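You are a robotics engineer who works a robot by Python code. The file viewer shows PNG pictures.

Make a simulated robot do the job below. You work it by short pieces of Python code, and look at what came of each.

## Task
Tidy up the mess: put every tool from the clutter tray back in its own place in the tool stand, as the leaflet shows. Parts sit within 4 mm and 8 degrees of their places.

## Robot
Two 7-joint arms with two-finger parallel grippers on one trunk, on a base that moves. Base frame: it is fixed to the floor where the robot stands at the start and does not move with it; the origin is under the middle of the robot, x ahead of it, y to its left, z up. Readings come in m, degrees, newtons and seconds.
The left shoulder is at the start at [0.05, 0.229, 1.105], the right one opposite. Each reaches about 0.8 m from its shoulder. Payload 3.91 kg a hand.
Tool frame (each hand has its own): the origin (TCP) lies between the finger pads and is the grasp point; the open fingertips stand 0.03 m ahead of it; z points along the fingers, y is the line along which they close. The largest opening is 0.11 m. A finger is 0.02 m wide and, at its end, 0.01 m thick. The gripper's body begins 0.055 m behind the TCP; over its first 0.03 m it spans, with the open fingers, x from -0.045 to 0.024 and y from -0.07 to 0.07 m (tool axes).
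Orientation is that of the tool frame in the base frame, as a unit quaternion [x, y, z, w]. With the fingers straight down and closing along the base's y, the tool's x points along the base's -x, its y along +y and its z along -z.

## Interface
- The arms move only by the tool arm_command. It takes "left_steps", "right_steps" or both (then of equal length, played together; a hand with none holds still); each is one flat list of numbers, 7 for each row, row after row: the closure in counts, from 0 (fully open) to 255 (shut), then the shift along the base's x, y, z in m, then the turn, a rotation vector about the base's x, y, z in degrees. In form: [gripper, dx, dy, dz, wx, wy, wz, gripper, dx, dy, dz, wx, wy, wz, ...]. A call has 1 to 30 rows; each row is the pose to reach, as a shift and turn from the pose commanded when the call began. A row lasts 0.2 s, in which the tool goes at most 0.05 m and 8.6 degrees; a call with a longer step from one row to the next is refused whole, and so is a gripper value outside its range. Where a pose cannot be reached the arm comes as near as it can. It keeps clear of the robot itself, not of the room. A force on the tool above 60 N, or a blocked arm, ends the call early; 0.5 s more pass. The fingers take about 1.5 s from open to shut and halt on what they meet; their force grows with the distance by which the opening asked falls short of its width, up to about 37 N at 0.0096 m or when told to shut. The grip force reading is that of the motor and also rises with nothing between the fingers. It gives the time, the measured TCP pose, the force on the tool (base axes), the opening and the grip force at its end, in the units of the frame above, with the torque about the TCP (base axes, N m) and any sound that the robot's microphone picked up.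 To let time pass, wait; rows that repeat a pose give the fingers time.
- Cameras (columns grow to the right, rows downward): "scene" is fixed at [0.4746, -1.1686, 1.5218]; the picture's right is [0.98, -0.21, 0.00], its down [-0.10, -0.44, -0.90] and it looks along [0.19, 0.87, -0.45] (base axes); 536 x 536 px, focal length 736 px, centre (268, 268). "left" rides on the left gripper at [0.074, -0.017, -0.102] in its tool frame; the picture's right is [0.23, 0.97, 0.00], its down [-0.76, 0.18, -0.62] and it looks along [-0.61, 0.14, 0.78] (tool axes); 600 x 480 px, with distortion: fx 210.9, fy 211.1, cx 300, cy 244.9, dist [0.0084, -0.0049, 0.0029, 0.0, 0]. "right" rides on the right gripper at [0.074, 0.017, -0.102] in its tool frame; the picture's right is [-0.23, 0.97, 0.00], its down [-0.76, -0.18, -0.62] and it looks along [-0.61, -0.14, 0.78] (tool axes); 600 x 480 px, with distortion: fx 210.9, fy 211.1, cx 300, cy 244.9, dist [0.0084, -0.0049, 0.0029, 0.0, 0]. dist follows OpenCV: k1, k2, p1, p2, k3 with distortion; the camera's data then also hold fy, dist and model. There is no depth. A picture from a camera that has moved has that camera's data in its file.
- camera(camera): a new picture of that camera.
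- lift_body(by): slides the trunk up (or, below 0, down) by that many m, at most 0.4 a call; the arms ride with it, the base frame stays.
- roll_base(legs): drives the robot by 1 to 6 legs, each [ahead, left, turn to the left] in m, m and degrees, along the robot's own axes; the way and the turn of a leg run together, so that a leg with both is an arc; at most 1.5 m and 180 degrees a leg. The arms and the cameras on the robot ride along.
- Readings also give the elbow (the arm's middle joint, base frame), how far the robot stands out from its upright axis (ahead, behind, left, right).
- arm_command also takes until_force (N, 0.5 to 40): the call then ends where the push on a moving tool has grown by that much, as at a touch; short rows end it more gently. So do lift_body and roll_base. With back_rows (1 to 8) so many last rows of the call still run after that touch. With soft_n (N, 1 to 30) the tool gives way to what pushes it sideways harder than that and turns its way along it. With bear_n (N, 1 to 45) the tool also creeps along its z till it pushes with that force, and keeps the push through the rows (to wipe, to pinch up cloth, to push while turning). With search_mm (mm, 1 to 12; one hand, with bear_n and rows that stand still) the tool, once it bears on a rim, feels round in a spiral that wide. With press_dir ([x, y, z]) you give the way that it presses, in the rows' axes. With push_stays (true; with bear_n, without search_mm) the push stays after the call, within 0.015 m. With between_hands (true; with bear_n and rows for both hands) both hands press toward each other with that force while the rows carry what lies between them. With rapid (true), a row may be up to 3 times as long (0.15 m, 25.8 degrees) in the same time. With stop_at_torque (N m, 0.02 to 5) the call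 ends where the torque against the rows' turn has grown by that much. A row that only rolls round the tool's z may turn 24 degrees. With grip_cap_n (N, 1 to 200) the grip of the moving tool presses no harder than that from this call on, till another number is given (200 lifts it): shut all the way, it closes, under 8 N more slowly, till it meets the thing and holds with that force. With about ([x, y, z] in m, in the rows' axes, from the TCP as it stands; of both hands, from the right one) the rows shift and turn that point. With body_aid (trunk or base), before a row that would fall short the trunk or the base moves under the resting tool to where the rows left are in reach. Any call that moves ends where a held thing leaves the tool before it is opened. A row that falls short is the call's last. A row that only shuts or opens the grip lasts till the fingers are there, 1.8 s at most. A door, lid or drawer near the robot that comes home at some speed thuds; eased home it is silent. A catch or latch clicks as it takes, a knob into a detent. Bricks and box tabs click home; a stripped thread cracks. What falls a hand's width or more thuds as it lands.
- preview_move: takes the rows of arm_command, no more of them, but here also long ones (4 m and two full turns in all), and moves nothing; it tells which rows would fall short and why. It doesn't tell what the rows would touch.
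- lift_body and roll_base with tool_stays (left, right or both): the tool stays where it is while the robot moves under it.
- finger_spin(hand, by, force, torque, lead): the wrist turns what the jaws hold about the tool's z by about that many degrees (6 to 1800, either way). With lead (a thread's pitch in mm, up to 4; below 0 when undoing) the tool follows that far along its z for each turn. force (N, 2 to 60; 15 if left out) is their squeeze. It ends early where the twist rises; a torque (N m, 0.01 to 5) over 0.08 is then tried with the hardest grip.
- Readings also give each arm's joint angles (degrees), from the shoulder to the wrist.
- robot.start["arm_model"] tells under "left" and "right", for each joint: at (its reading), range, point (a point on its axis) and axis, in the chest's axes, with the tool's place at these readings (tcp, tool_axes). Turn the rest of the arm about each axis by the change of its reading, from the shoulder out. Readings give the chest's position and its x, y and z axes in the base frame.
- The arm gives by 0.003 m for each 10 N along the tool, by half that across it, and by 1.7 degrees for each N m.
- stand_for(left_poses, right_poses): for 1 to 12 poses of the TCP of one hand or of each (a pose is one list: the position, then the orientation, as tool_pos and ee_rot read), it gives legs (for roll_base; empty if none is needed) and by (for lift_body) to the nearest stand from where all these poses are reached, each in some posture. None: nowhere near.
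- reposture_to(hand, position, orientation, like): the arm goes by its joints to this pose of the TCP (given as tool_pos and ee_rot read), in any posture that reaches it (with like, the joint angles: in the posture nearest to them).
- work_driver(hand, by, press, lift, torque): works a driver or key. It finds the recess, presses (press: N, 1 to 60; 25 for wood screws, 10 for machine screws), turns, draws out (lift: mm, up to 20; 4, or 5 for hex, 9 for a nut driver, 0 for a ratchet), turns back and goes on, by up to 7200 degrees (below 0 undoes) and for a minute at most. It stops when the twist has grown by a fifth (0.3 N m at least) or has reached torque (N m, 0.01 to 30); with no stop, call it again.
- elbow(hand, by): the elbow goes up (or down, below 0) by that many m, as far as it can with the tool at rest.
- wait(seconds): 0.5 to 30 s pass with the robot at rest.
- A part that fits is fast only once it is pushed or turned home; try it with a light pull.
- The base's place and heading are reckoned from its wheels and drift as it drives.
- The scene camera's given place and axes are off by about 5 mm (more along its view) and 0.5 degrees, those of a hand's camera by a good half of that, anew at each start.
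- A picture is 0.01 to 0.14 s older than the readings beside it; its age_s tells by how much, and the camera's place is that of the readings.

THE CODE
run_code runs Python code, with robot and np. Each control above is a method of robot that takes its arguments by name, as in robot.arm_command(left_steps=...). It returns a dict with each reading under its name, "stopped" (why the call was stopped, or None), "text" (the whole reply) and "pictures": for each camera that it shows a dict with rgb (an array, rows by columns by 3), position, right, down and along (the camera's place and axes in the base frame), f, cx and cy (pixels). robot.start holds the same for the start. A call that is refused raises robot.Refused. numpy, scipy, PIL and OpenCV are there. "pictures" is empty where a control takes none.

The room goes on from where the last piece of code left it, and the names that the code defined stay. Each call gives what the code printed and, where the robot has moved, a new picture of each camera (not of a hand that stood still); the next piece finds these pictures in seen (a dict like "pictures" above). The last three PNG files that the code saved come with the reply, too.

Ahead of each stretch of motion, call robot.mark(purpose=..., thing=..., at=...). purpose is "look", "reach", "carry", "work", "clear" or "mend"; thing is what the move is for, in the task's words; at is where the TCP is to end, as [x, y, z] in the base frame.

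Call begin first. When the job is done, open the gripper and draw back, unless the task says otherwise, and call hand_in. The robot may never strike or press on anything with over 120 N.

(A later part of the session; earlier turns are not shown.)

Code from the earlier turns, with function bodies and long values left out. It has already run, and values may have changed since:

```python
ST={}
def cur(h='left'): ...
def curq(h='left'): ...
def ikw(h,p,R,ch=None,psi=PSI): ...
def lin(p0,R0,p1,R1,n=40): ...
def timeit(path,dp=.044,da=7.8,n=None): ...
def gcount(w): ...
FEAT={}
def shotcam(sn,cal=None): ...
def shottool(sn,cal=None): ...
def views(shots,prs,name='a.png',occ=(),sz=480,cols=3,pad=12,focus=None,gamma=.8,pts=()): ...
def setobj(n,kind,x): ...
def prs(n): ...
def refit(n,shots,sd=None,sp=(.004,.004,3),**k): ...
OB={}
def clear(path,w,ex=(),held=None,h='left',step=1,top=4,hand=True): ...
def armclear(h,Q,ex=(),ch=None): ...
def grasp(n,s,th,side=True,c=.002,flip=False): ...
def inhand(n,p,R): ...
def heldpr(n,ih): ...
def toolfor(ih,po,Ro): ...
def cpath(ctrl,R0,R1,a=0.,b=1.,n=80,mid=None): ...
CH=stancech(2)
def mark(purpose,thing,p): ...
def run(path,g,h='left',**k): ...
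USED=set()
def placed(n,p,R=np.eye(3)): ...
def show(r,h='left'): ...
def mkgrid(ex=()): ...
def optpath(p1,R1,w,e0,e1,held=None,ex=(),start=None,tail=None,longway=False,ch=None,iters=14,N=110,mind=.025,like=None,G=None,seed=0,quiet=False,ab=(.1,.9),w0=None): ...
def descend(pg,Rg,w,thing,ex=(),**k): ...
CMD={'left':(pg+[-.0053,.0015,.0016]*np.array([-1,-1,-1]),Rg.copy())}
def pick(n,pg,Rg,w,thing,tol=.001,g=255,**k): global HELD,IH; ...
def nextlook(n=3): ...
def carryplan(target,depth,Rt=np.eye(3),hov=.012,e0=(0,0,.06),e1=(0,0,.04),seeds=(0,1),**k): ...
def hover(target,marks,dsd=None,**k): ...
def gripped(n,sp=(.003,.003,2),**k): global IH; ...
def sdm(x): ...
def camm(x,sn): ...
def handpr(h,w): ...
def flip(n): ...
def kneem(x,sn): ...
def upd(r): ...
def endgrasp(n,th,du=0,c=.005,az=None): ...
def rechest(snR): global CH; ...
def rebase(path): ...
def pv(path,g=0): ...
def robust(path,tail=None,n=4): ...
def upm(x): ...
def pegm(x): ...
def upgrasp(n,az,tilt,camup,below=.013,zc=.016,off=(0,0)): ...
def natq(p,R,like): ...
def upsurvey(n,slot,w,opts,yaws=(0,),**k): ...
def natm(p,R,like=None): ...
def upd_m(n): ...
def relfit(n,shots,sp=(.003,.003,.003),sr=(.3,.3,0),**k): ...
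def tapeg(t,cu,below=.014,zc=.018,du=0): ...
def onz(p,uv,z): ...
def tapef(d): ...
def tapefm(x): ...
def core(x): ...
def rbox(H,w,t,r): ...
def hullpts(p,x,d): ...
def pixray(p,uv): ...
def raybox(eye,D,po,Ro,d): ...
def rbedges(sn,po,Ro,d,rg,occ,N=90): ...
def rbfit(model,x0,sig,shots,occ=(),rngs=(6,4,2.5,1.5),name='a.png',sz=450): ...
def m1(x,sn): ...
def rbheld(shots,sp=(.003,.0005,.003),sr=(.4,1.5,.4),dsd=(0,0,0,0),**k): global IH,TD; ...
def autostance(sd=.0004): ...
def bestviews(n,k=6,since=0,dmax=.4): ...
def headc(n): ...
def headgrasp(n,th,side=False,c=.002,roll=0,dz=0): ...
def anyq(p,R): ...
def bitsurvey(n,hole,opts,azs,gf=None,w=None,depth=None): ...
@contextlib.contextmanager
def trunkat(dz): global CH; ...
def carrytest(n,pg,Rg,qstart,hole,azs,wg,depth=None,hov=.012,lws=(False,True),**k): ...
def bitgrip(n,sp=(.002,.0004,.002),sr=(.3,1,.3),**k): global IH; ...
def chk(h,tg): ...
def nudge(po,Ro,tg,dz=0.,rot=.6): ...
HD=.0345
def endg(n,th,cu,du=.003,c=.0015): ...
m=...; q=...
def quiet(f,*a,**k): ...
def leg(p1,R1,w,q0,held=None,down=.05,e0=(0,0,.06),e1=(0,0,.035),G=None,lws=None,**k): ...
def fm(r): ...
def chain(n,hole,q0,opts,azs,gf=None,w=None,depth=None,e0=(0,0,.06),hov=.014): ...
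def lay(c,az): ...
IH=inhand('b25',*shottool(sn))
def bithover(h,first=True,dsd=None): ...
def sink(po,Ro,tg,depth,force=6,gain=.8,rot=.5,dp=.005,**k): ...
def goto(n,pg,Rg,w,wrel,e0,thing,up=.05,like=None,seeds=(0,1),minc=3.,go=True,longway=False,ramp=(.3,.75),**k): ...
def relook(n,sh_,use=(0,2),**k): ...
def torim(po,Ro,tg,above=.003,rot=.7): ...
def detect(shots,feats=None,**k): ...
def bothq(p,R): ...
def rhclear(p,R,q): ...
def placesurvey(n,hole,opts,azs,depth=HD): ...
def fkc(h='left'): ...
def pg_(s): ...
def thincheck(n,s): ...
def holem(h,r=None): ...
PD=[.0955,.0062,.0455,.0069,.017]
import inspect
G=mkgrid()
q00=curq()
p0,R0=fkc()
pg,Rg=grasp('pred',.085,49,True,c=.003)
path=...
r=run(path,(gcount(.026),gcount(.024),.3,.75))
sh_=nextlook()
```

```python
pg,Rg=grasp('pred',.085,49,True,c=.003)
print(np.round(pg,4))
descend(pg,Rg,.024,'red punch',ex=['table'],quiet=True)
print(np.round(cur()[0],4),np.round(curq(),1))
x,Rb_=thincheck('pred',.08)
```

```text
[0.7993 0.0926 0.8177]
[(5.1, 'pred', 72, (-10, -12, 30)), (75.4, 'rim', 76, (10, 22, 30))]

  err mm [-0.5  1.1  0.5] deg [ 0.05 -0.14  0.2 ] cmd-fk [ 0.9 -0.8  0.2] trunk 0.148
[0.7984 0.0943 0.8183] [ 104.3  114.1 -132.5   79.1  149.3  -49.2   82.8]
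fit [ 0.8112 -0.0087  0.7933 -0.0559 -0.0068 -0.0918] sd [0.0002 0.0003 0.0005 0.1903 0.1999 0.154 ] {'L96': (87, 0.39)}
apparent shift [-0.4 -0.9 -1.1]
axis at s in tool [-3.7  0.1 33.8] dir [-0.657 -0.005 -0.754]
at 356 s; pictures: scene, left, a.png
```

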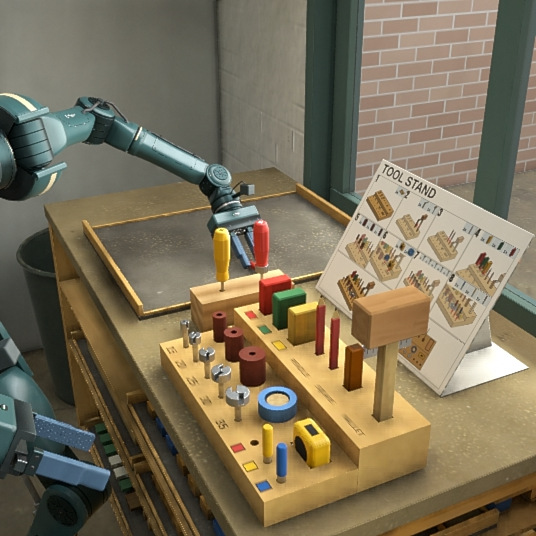

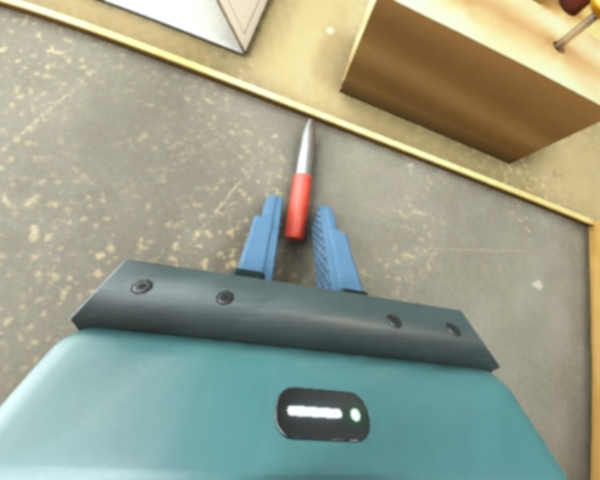

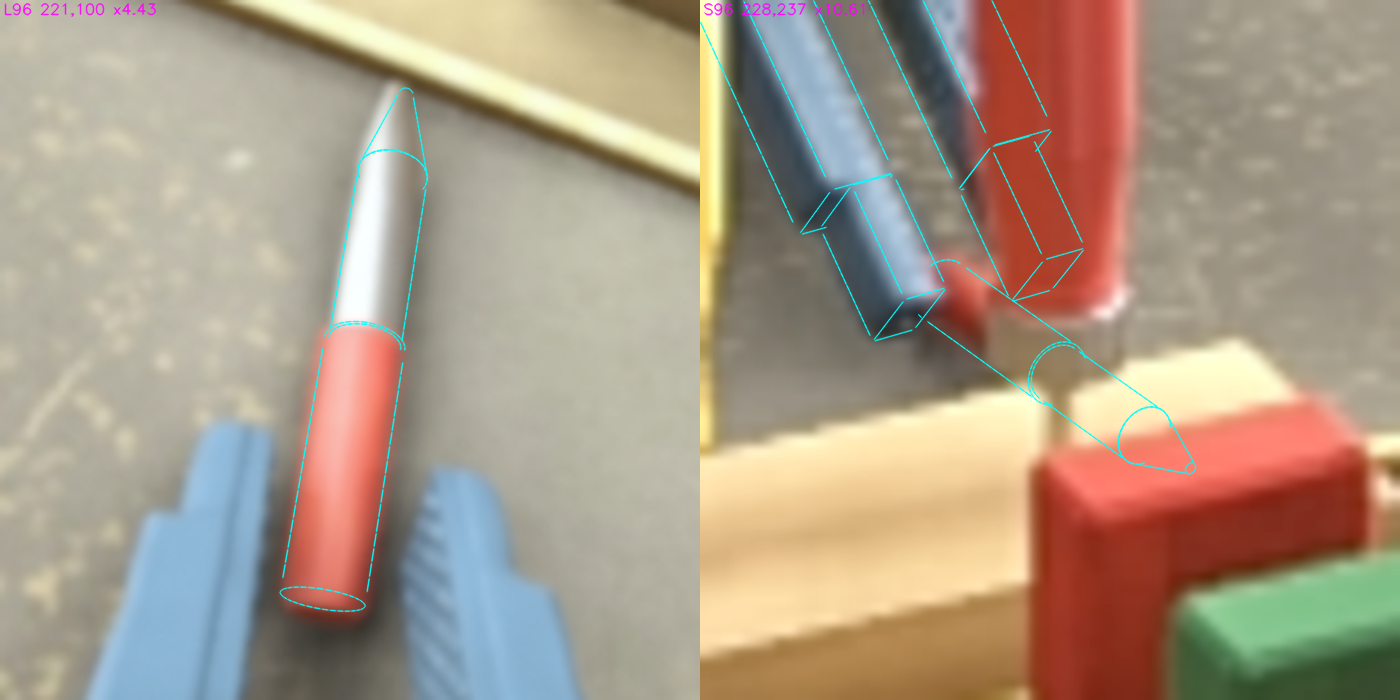

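```python
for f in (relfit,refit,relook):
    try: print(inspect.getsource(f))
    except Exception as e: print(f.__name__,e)
print(OB['pblue']['d'],OB['pyellow']['d'],OB['pred']['d'])
import cv2
from PIL import Image
im=robot.camera(camera='left')['pictures']['left']['rgb']
Image.fromarray(cv2.resize(im[105:255,255:345],None,fx=8,fy=8,interpolation=cv2.INTER_CUBIC)).save('z.png')
```

```text
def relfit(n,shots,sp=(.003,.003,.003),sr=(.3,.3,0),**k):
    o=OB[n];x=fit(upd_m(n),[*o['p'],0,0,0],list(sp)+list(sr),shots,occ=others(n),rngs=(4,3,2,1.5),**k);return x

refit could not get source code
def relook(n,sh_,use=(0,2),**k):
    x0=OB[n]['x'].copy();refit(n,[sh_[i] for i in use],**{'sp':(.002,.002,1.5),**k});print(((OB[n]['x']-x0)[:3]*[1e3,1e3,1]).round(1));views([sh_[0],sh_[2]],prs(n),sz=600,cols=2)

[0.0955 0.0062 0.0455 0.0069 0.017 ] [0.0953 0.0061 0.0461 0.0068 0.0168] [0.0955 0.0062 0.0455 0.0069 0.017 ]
at 356 s; pictures: z.png
```

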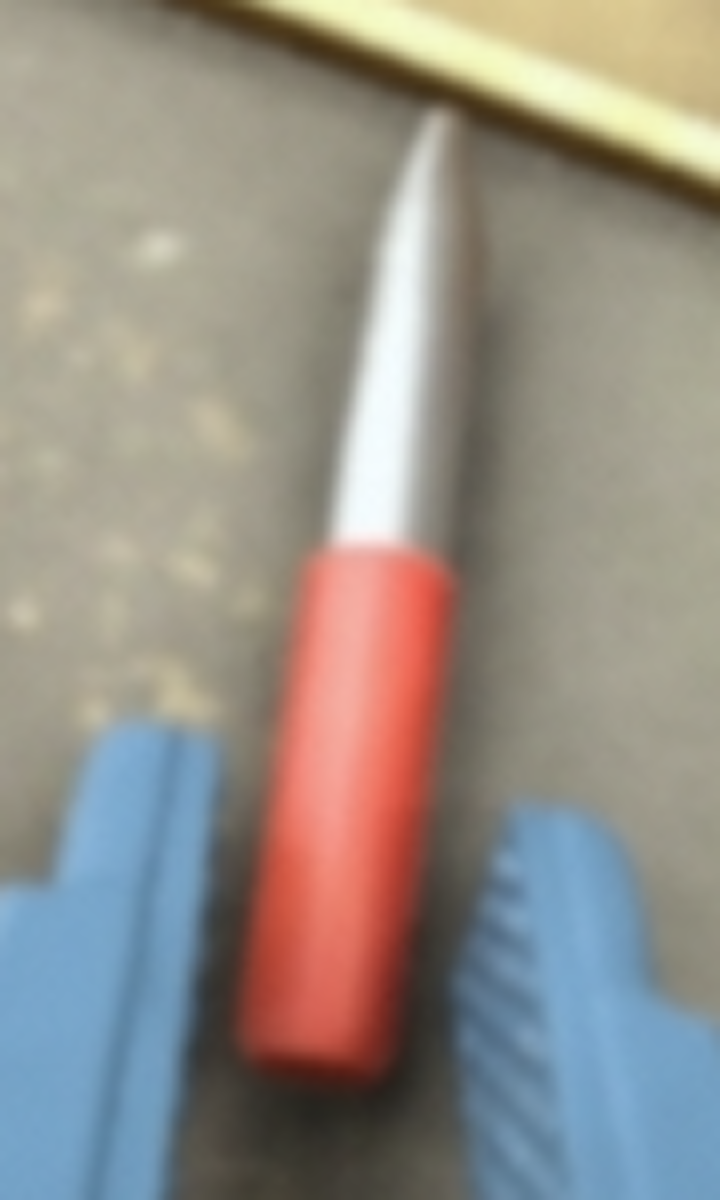

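```python
import types
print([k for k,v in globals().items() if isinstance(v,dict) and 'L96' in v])
D_=[v for k,v in globals().items() if isinstance(v,dict) and 'L96' in v][0]
print(type(D_['L96']), list(D_['L96'].keys()) if isinstance(D_['L96'],dict) else len(D_['L96']))
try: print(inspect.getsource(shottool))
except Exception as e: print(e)
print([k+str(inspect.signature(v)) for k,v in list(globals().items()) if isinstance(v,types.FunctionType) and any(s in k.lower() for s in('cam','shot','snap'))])
```

```text
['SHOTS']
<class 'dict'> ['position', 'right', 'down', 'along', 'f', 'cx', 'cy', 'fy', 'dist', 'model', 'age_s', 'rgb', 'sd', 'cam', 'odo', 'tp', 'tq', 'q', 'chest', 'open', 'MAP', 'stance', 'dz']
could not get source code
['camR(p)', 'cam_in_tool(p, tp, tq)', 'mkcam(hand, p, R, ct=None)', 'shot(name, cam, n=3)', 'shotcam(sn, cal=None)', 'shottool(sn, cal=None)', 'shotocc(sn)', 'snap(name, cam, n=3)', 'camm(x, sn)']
at 356 s; pictures: none, as the robot has not moved
```

```python
c_=shotcam('L96');tp,tR=shottool('L96')
for z in (.7933,.7945,.7955,.7965,.7975):
    A=onz(c_,(310.2,118.6),z);B=onz(c_,(293.9,236.4),z);ax=(B-A)/np.linalg.norm(B-A)
    a_=tR.T@(A-tp);d_=tR.T@ax;n_=tR.T@np.array([0,0,-1.]);cor=np.array([-.01,0,.03])
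    print(z,A.round(4),B.round(4),'L %.1f az %.1f'%(np.linalg.norm(B-A)*1e3,np.degrees(np.arctan2(ax[1],ax[0]))),'corner below axis %.1f at s %.1f'%((cor-a_)@n_*1e3,(cor-a_)@d_*1e3),'y at .085 %.1f'%((a_+d_*.085)[1]*1e3))
```

```text
0.7933 [ 0.8136 -0.01    0.7933] [0.7995 0.0869 0.7933] L 97.9 az 98.3 corner below axis 2.3 at s 88.7 y at .085 -0.1
0.7945 [ 0.8136 -0.0089  0.7945] [0.7996 0.0872 0.7945] L 97.1 az 98.3 corner below axis 3.5 at s 87.6 y at .085 -0.2
0.7955 [ 0.8136 -0.008   0.7955] [0.7997 0.0874 0.7955] L 96.5 az 98.3 corner below axis 4.5 at s 86.7 y at .085 -0.3
0.7965 [ 0.8136 -0.0071  0.7965] [0.7998 0.0877 0.7965] L 95.8 az 98.3 corner below axis 5.5 at s 85.8 y at .085 -0.4
0.7975 [ 0.8136 -0.0062  0.7975] [0.7998 0.0879 0.7975] L 95.1 az 98.3 corner below axis 6.5 at s 84.9 y at .085 -0.5
at 356 s; pictures: none, as the robot has not moved
```

```python
setobj('pred','punch',np.array([.8136,-.0075,98.3]+list(PD)));OB['pred']['p'][2]=.796
p0,R0=fkc();ax=OB['pred']['R'][:,2]
p1=p0-ax*.003+np.array([0,0,-.001])
mark('reach','red punch',p1)
run(lin(p0,R0,p1,R0),gcount(.024),gend=255,blend=0,n=1); HELD='pred'
bitgrip('pred',sp=(.0012,.0004,.0012),sr=(.4,.3,.4))
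```

```text
t 356.7  | p [0.7987 0.0922 0.8175] F [-0.3 -0.4  0.5] T [-0.01  0.   -0.01] open 0.0127 gf 36.7 q [ 105.  114. -133.   79.  150.  -49.   83.] elb [0.54 0.32 1.09]
  err mm [ 0.6  0.  -0. ] deg [ 0.01 -0.    0.1 ] cmd-fk [ 0.3 -0.8  0.2] trunk 0.148
read-fk [-1.1  1.5  0.4] ih [ 0.0492 -0.      0.0887]
shift [-0.7 -0.1 -1.1] turn [-0.3  0.1  0.2] d [95.5  6.2 45.5  6.9 17. ] | end [ 0.8118 -0.0065  0.7963] axis [-0.12   0.993 -0.001] yaw -173.1
at 357 s; pictures: scene, left, a.png
```

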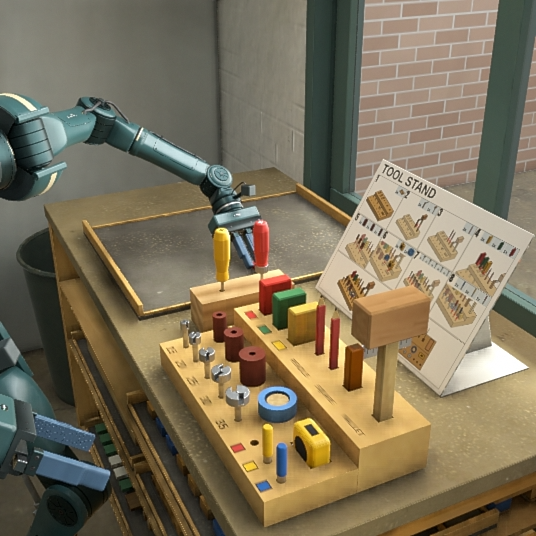

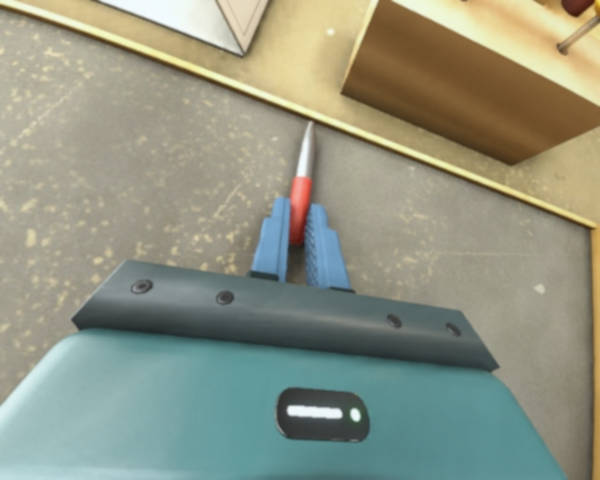

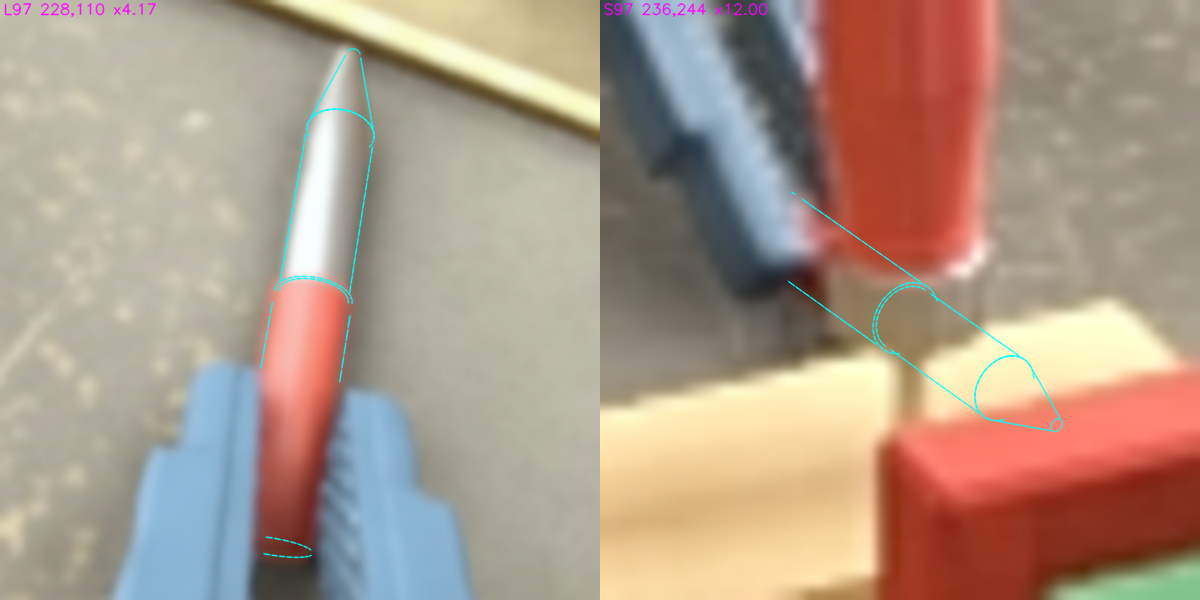

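```python
tgt=FEAT['pr']['X']
path,ok=carryplan(tgt,HD,Rt=Rz(np.array(-22+90.)),hov=.012,e0=(0,.012,.06),e1=(0,0,.04))
pe,Re=path[0][-1],path[1][-1]
print(ok,np.round(pe,4),np.round(Re[:,2],2))
print(clear(lin(pe,Re,pe-np.array([0,0,.012+HD+.001]),Re),.024,ex=['pred'],top=5))
print(np.round(path[0][::12],3).tolist())
print(clear(path,.0127,ex=['pred','stand'],held=heldpr('pred',IH),step=2,top=6))
```

```text
cost 30.6 rows 23 endq [  89.    5. -109.   72.   55.  -82.  109.] margin [65. 28. 14. 38. 14. 28. 56.] mid clear 33 arm 30 ikerr 1.3 zmax 1.03
cost 30.3 rows 23 endq [  90.    5. -110.   72.   55.  -82.  110.] margin [65. 28. 14. 41. 14. 28. 55.] mid clear 30 arm 30 ikerr 0.9 zmax 1.04
[(7.0, 'rim', 0, (48, 0, 88)), (19.8, 'stand', 117, (49, 2, 88)), (27.9, 'b35', 108, (46, 2, 82)), (30.2, 'pyellow', 117, (37, -6, 75))]
every row is in reach
True [ 0.5223 -0.4866  0.9338] [ 0.61 -0.25 -0.75]
[(9.5, 'b35', 39, (10, 27, 3)), (12.8, 'pyellow', 28, (-10, -22, 30)), (33.0, 'stand', 39, (10, 22, 30)), (35.6, 'roll', 39, (-3, 22, 30)), (46.8, 'pegs', 39, (-10, 22, 30))]
[[0.8, 0.091, 0.817], [0.809, 0.062, 0.887], [0.82, -0.019, 0.947], [0.81, -0.104, 0.993], [0.775, -0.174, 1.023], [0.73, -0.24, 1.039], [0.685, -0.308, 1.042], [0.638, -0.375, 1.032], [0.586, -0.432, 1.009], [0.54, -0.473, 0.974]]
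[(1.8, 'table', 0, (-19, 0, 20)), (7.0, 'rim', 0, (48, 0, 88)), (27.9, 'b35', 108, (46, 2, 82)), (29.7, 'pyellow', 118, (12, -5, 53)), (35.2, 'block', 12, (48, 1, 88)), (38.3, 'sd', 36, (10, 21, 3))]
at 357 s; pictures: scene
```

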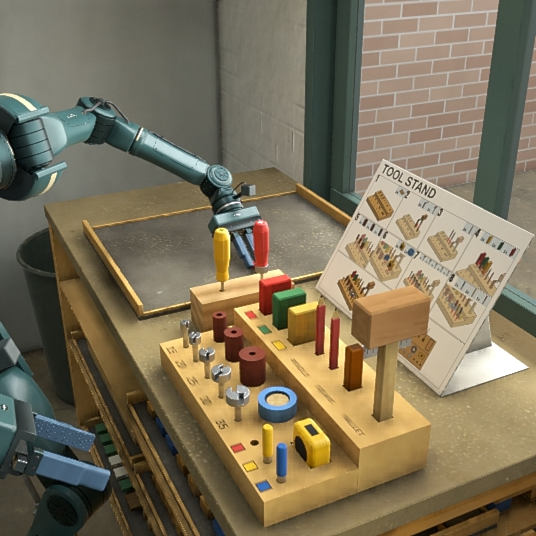

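```python
Pn,Rn=timeit(path,dp=.04)
print(len(Pn))
pp,RR=path[0][0],path[1][0]
for i in range(6):
    sg=lin(pp,RR,Pn[i],Rn[i],10)
    tip=Pn[i]+Rn[i]@IH[0]
    print(i,Pn[i].round(3),'tip',tip.round(3),[a[:2] for a in clear(sg,.0127,ex=['pred','table'],held=heldpr('pred',IH),top=3)])
    pp,RR=Pn[i],Rn[i]
```

```text
24
0 [0.8   0.091 0.835] tip [ 0.812 -0.006  0.814] [(7.0, 'rim')]
1 [0.805 0.078 0.867] tip [ 0.817 -0.019  0.846] [(21.3, 'rim'), (42.0, 'block')]
2 [0.811 0.053 0.896] tip [ 0.821 -0.044  0.874] [(33.5, 'block'), (48.5, 'rim')]
3 [0.816 0.023 0.92 ] tip [ 0.821 -0.074  0.896] [(35.7, 'block')]
4 [ 0.819 -0.01   0.941] tip [ 0.818 -0.106  0.914] []
5 [ 0.82  -0.044  0.961] tip [ 0.813 -0.139  0.929] [(130.9, 'leaf')]
at 357 s; pictures: none, as the robot has not moved
```

```python
mark('carry','red punch',pe-np.array([0,0,.012+HD]))
run(path,255,dp=.04)
po,Ro,sh_=bithover('pr')
```

```text
t 361.9  | p [ 0.5194 -0.4863  0.9331] F [-0.6  0.7 -0.3] T [ 0.01 -0.    0.02] open 0.0127 gf 36.9 q [  95.    5. -109.   74.   60.  -84.  109.] elb [ 0.54 -0.18  1.15]
  err mm [-2.   0.3 -1.8] deg [-0.06 -0.34  0.6 ] cmd-fk [ 2.  -0.3  1.8] trunk 0.148
  R98 2 marks, rms 0.17 corr [-0.   0.  -0.   0.  -0.   0.2]
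  L98 2 marks, rms 0.22 corr [-1.3  0.5 -0.5  0.4  0.3  0. ]
shift [-1.2  1.2  3.4] turn [ 0.9  1.2 -1. ] d [95.5  6.2 45.5  6.9 17. ] | end [ 0.5401 -0.4949  0.8318] axis [0.023 0.016 1.   ] yaw 68.8
off [-1.6 -0.3  7.9]
at 362 s; pictures: scene, left, a.png, b.png
```

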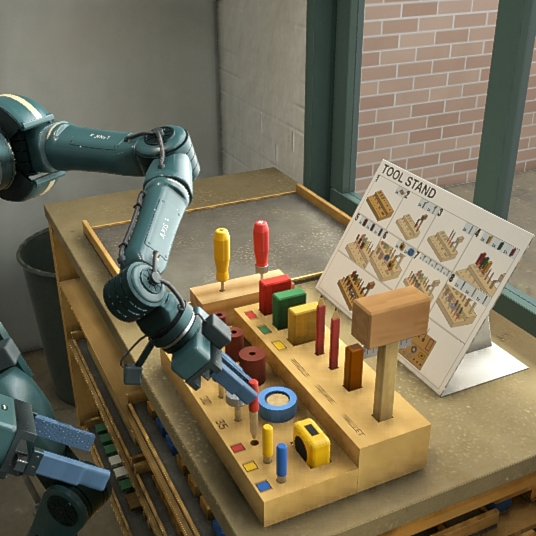

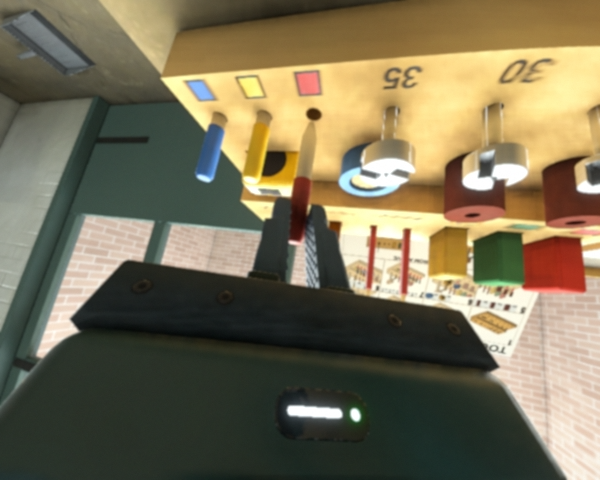

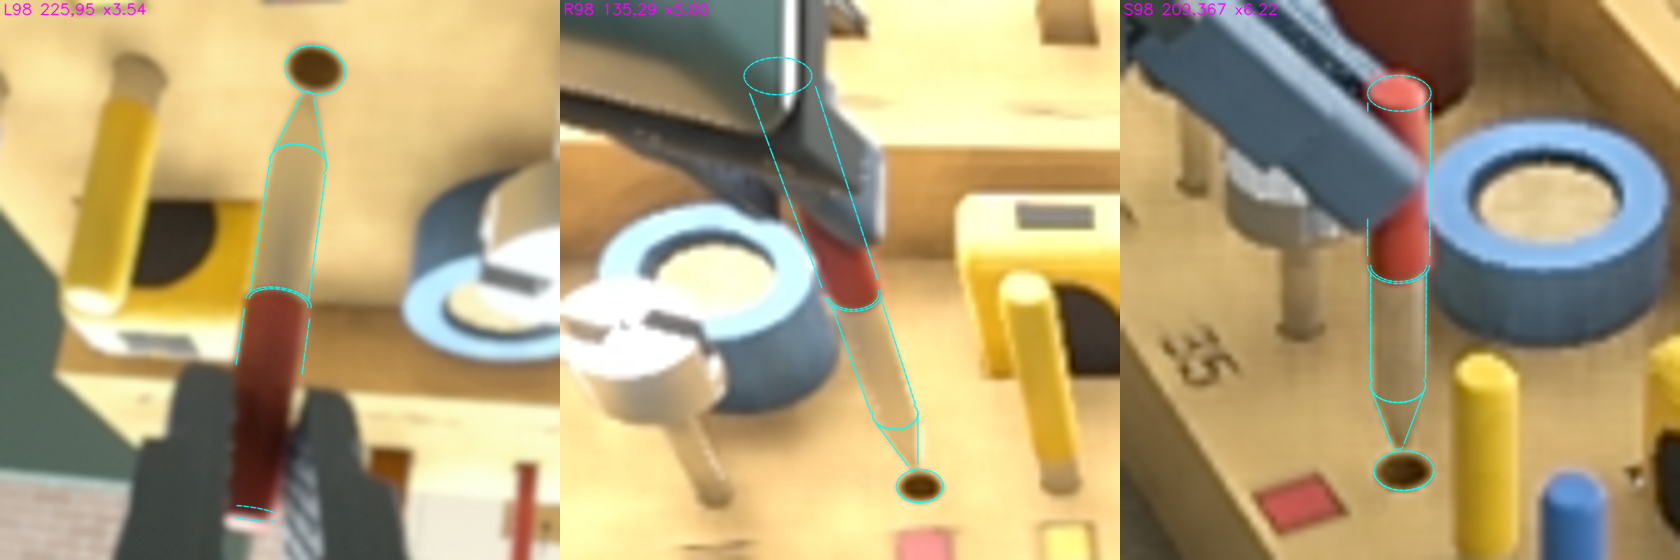

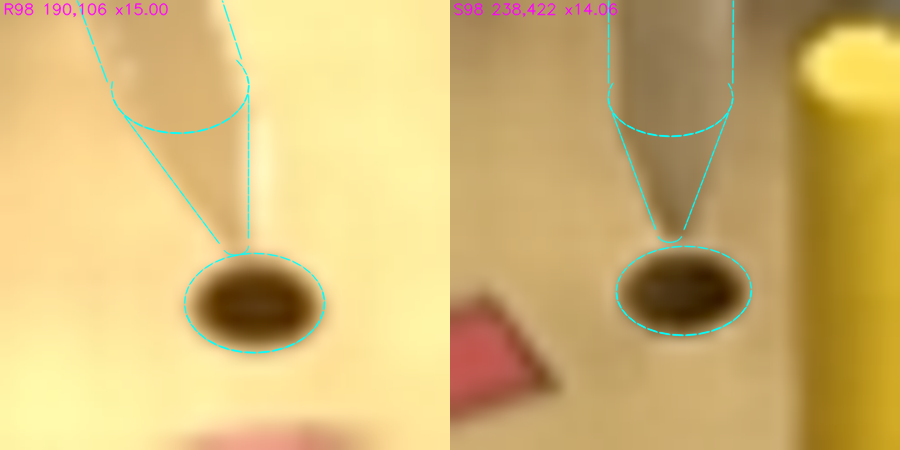

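```python
sink(po,Ro,tgt,HD+.001,force=7,rot=.6,gain=.35)
chk('pr',tgt)
```

```text
t 364.1  | p [ 0.5199 -0.4872  0.8905] F [ 0.1  1.2 -0.5] T [0.07 0.06 0.01] open 0.0127 gf 37.2 q [  91.    3. -112.   70.   57.  -82.  110.] elb [ 0.53 -0.19  1.13]
  end rel. to rim [ -0.1  -0.  -33.3] F [ 0.1  1.2 -0.5]
  R99 1 marks, rms 0.14 corr [-0.4 -0.1 -0.5 -0.5  2.4  0. ]
shift [ 0.4 -1.3 -2.2] turn [-0.2  0.3  0.5] d [95.5  6.2 45.5  6.9 17. ] | end [ 0.5406 -0.4951  0.7924] axis [ 0.009 -0.009  1.   ] yaw 68.5
[ -1.1  -0.4 -31.5]
at 364 s; pictures: scene, left, a.png
```

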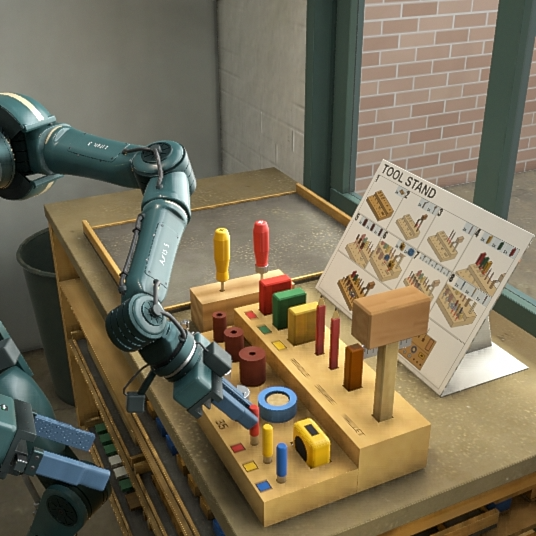

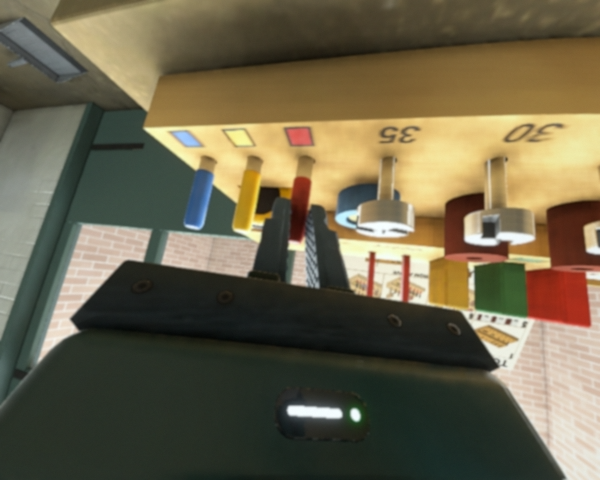

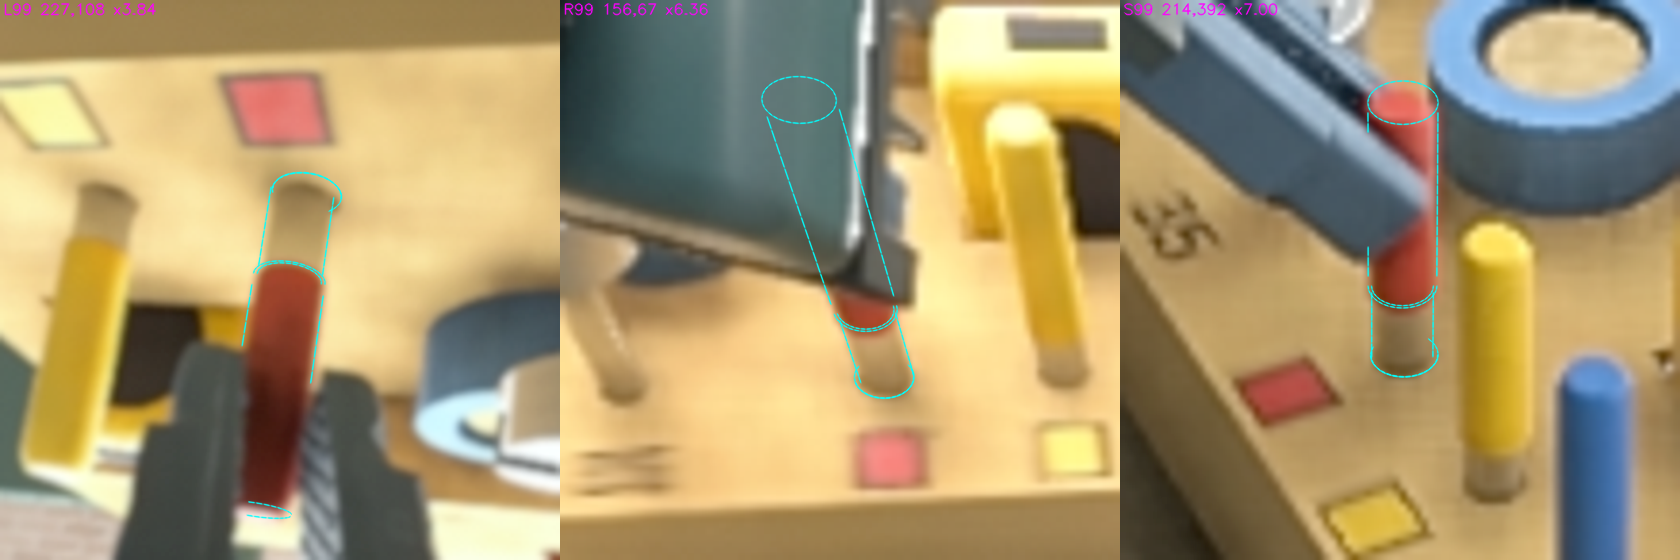

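```python
r=upd(robot.arm_command(left_steps=[255,0,0,-.002,0,0,0, 255,0,0,-.0035,0,0,0, 255,0,0,-.005,0,0,0],until_force=4));show(r);CMD['left']=None
print(r['stopped'])
chk('pr',tgt)
```

```text
t 364.9  | p [ 0.5202 -0.487   0.8865] F [-0.2  1.1  1.3] T [0.08 0.02 0.02] open 0.0127 gf 37.3 q [  90.    3. -112.   70.   57.  -81.  110.] elb [ 0.53 -0.19  1.13]
None
R100 no marks
shift [-0.4 -0.6 -0.3] turn [-0.9  0.2  1. ] d [95.5  6.2 45.5  6.9 17. ] | end [ 0.5408 -0.4938  0.7877] axis [ 0.009 -0.028  1.   ] yaw 68.3
[ -0.9   0.9 -36.2]
at 365 s; pictures: scene, left, a.png
```

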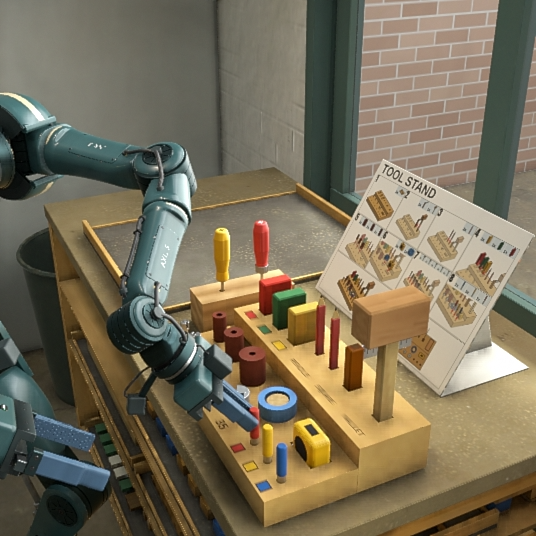

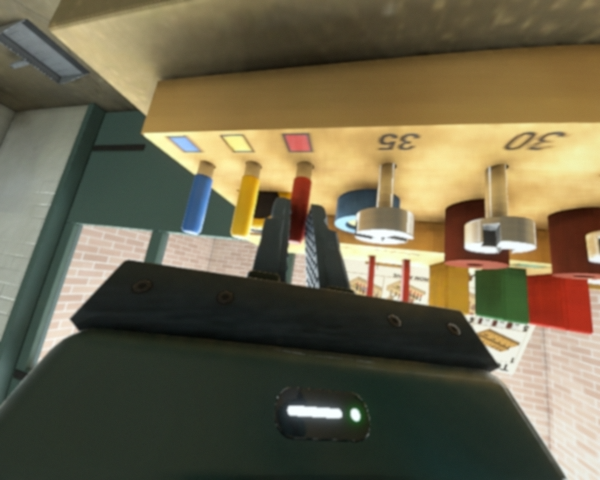

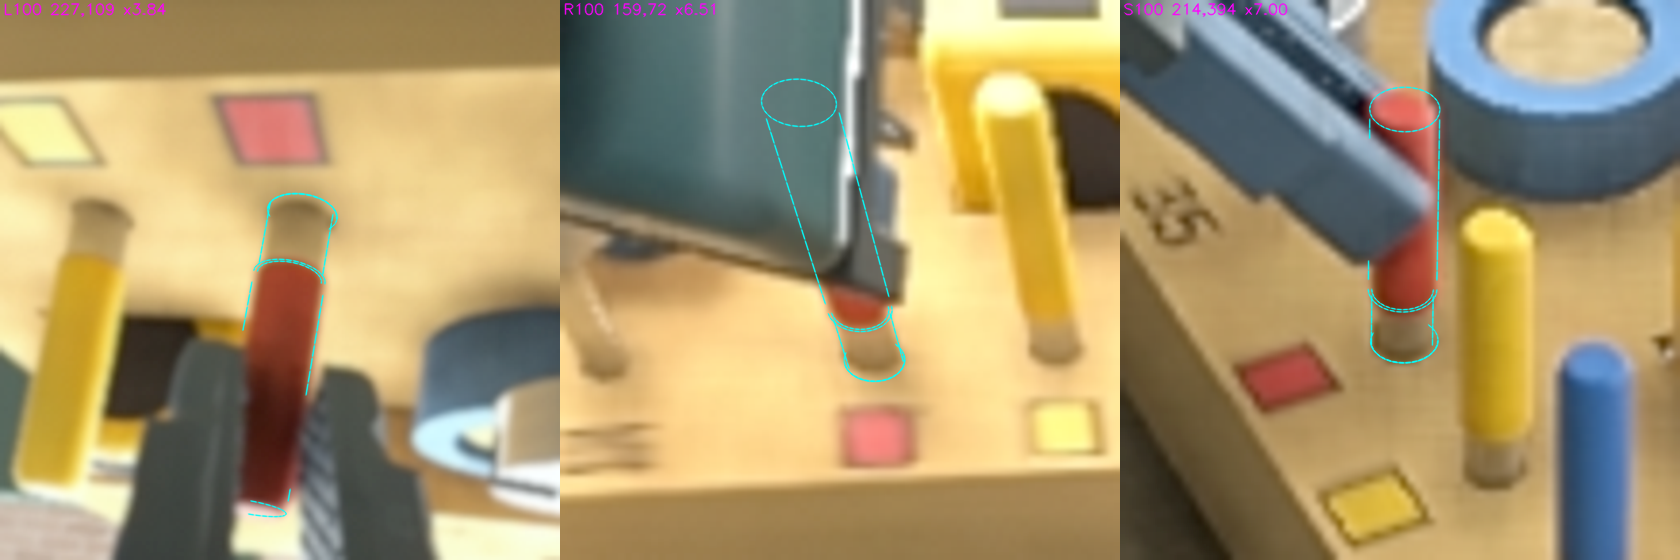

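```python
placed('pred',np.array([tgt[0],tgt[1],tgt[2]-.035]));USED.add('pr');HELD=None
p0,R0=fkc()
pend=np.array([.425,-.425,1.03])
path=cpath([p0,p0+np.array([-.022,.009,.05]),pend],R0,R0)
print(clear(path,.026,top=5),pv(path))
q,m,E=ikw('left',pend,R0);i=np.abs(q-curq()).max(1).argmin();print(q[i].round(),m[i].round(),rhclear(pend,R0,q[i]),armclear('left',q[i])[:2])
```

```text
[(5.4, 'pred', 1, (-10, 13, 23)), (9.9, 'b35', 0, (10, 28, 3)), (11.9, 'pyellow', 0, (-10, -23, 30)), (32.2, 'stand', 0, (10, -23, 30)), (35.9, 'roll', 0, (-10, 23, 30))] every row is in reach
Traceback (most recent call last):
  File "code264", line 6, in <module>
    q,m,E=ikw('left',pend,R0);i=np.abs(q-curq()).max(1).argmin();print(q[i].round(),m[i].round(),rhclear(pend,R0,q[i]),armclear('left',q[i])[:2])
                                                                                                                       ~~~~~~~~^^^^^^^^^^^^^
TypeError: 'tuple' object is not callable
at 365 s; pictures: scene
```

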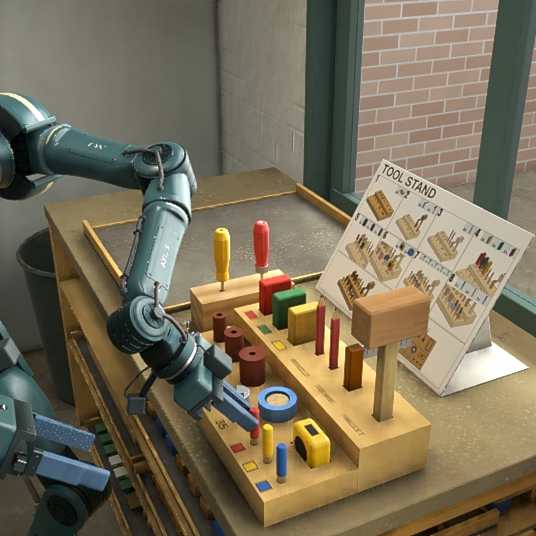

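```python
mark('clear','red punch',pend)
r=run(path,(gcount(.026),0,.45,1.),gstart=gcount(.026))
print(r['stopped'],ST['left_opening'],ST['right_opening'])
```

```text
t 367.0  | p [ 0.4266 -0.4254  1.0281] F [ 0.5 -0.  -0.1] T [ 0.03 -0.03  0.02] open 0.1102 gf 0.0 q [ 106.    4. -100.   92.   70. -102.  119.] elb [ 0.53 -0.18  1.21]
  err mm [ 1.2 -1.1 -2.5] deg [ 0.06 -0.24  0.36] cmd-fk [-1.2  1.1  2.5] trunk 0.148
None 0.1102 0.1097
at 367 s; pictures: scene, left
```

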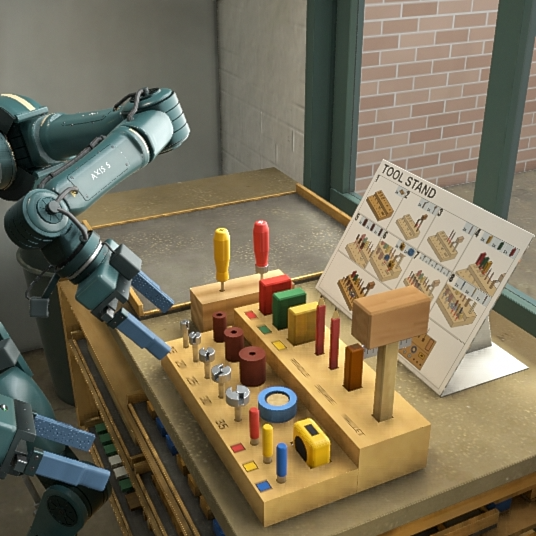

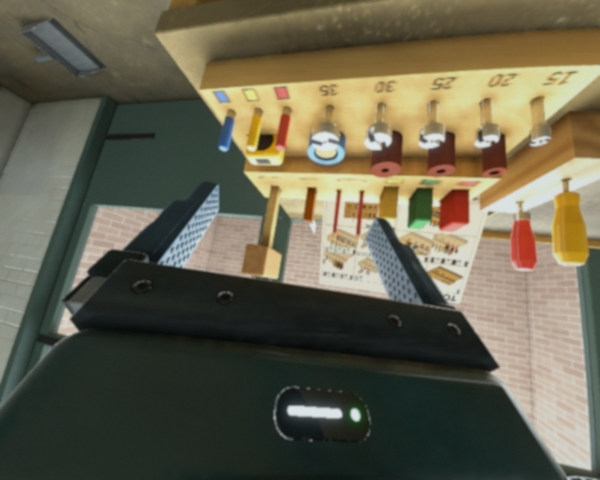

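```python
def avg(cam,n=6): return np.mean([robot.camera(camera=cam)['pictures'][cam]['rgb'].astype(float) for _ in range(n)],0).astype(np.uint8)
sI,lI,rI=avg('scene'),avg('left'),avg('right')
Image.fromarray(cv2.resize(sI[150:536,140:536],None,fx=3.6,fy=3.6,interpolation=cv2.INTER_CUBIC)).save('s.png')
l2=cv2.resize(lI[50:300,185:600][::-1,::-1],None,fx=3.6,fy=3.6,interpolation=cv2.INTER_CUBIC)
r2_=cv2.resize(rI[0:210,0:415],None,fx=3.6,fy=3.6,interpolation=cv2.INTER_CUBIC)
Image.fromarray(np.vstack([l2,r2_])).save('lr.png')
sh_=nextlook()
names=[k for k in OB if OB[k].get('p') is not None]
print(names)
allp=sum([list(prs(k)) for k in names if k not in('leaf','table','rim','stand','sd','block')],[])
views([sh_[2]],allp,sz=1300,cols=1)
```

```text
Traceback (most recent call last):
  File "code266", line 7, in <module>
    sh_=nextlook()
  File "code72", line 3, in nextlook
    def nextlook(n=3): K[0]+=1;return look(K[0],n)
                                      ~~~~^^^^^^^^
  File "code51", line 4, in look
    for c in ('left','right','scene'): snap(c[0].upper()+str(k),c,n)
                                       ~~~~^^^^^^^^^^^^^^^^^^^^^^^^^
  File "code41", line 8, in snap
    p=shot(name,cam,n);p['stance']=CURST;p['dz']=.178-ST['trunk travel left (down, up)'][1]
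AttributeError: 'numpy.ndarray' object has no attribute 'pop'. Did you mean: 'ptp'?
at 367 s; pictures: s.png, lr.png
```

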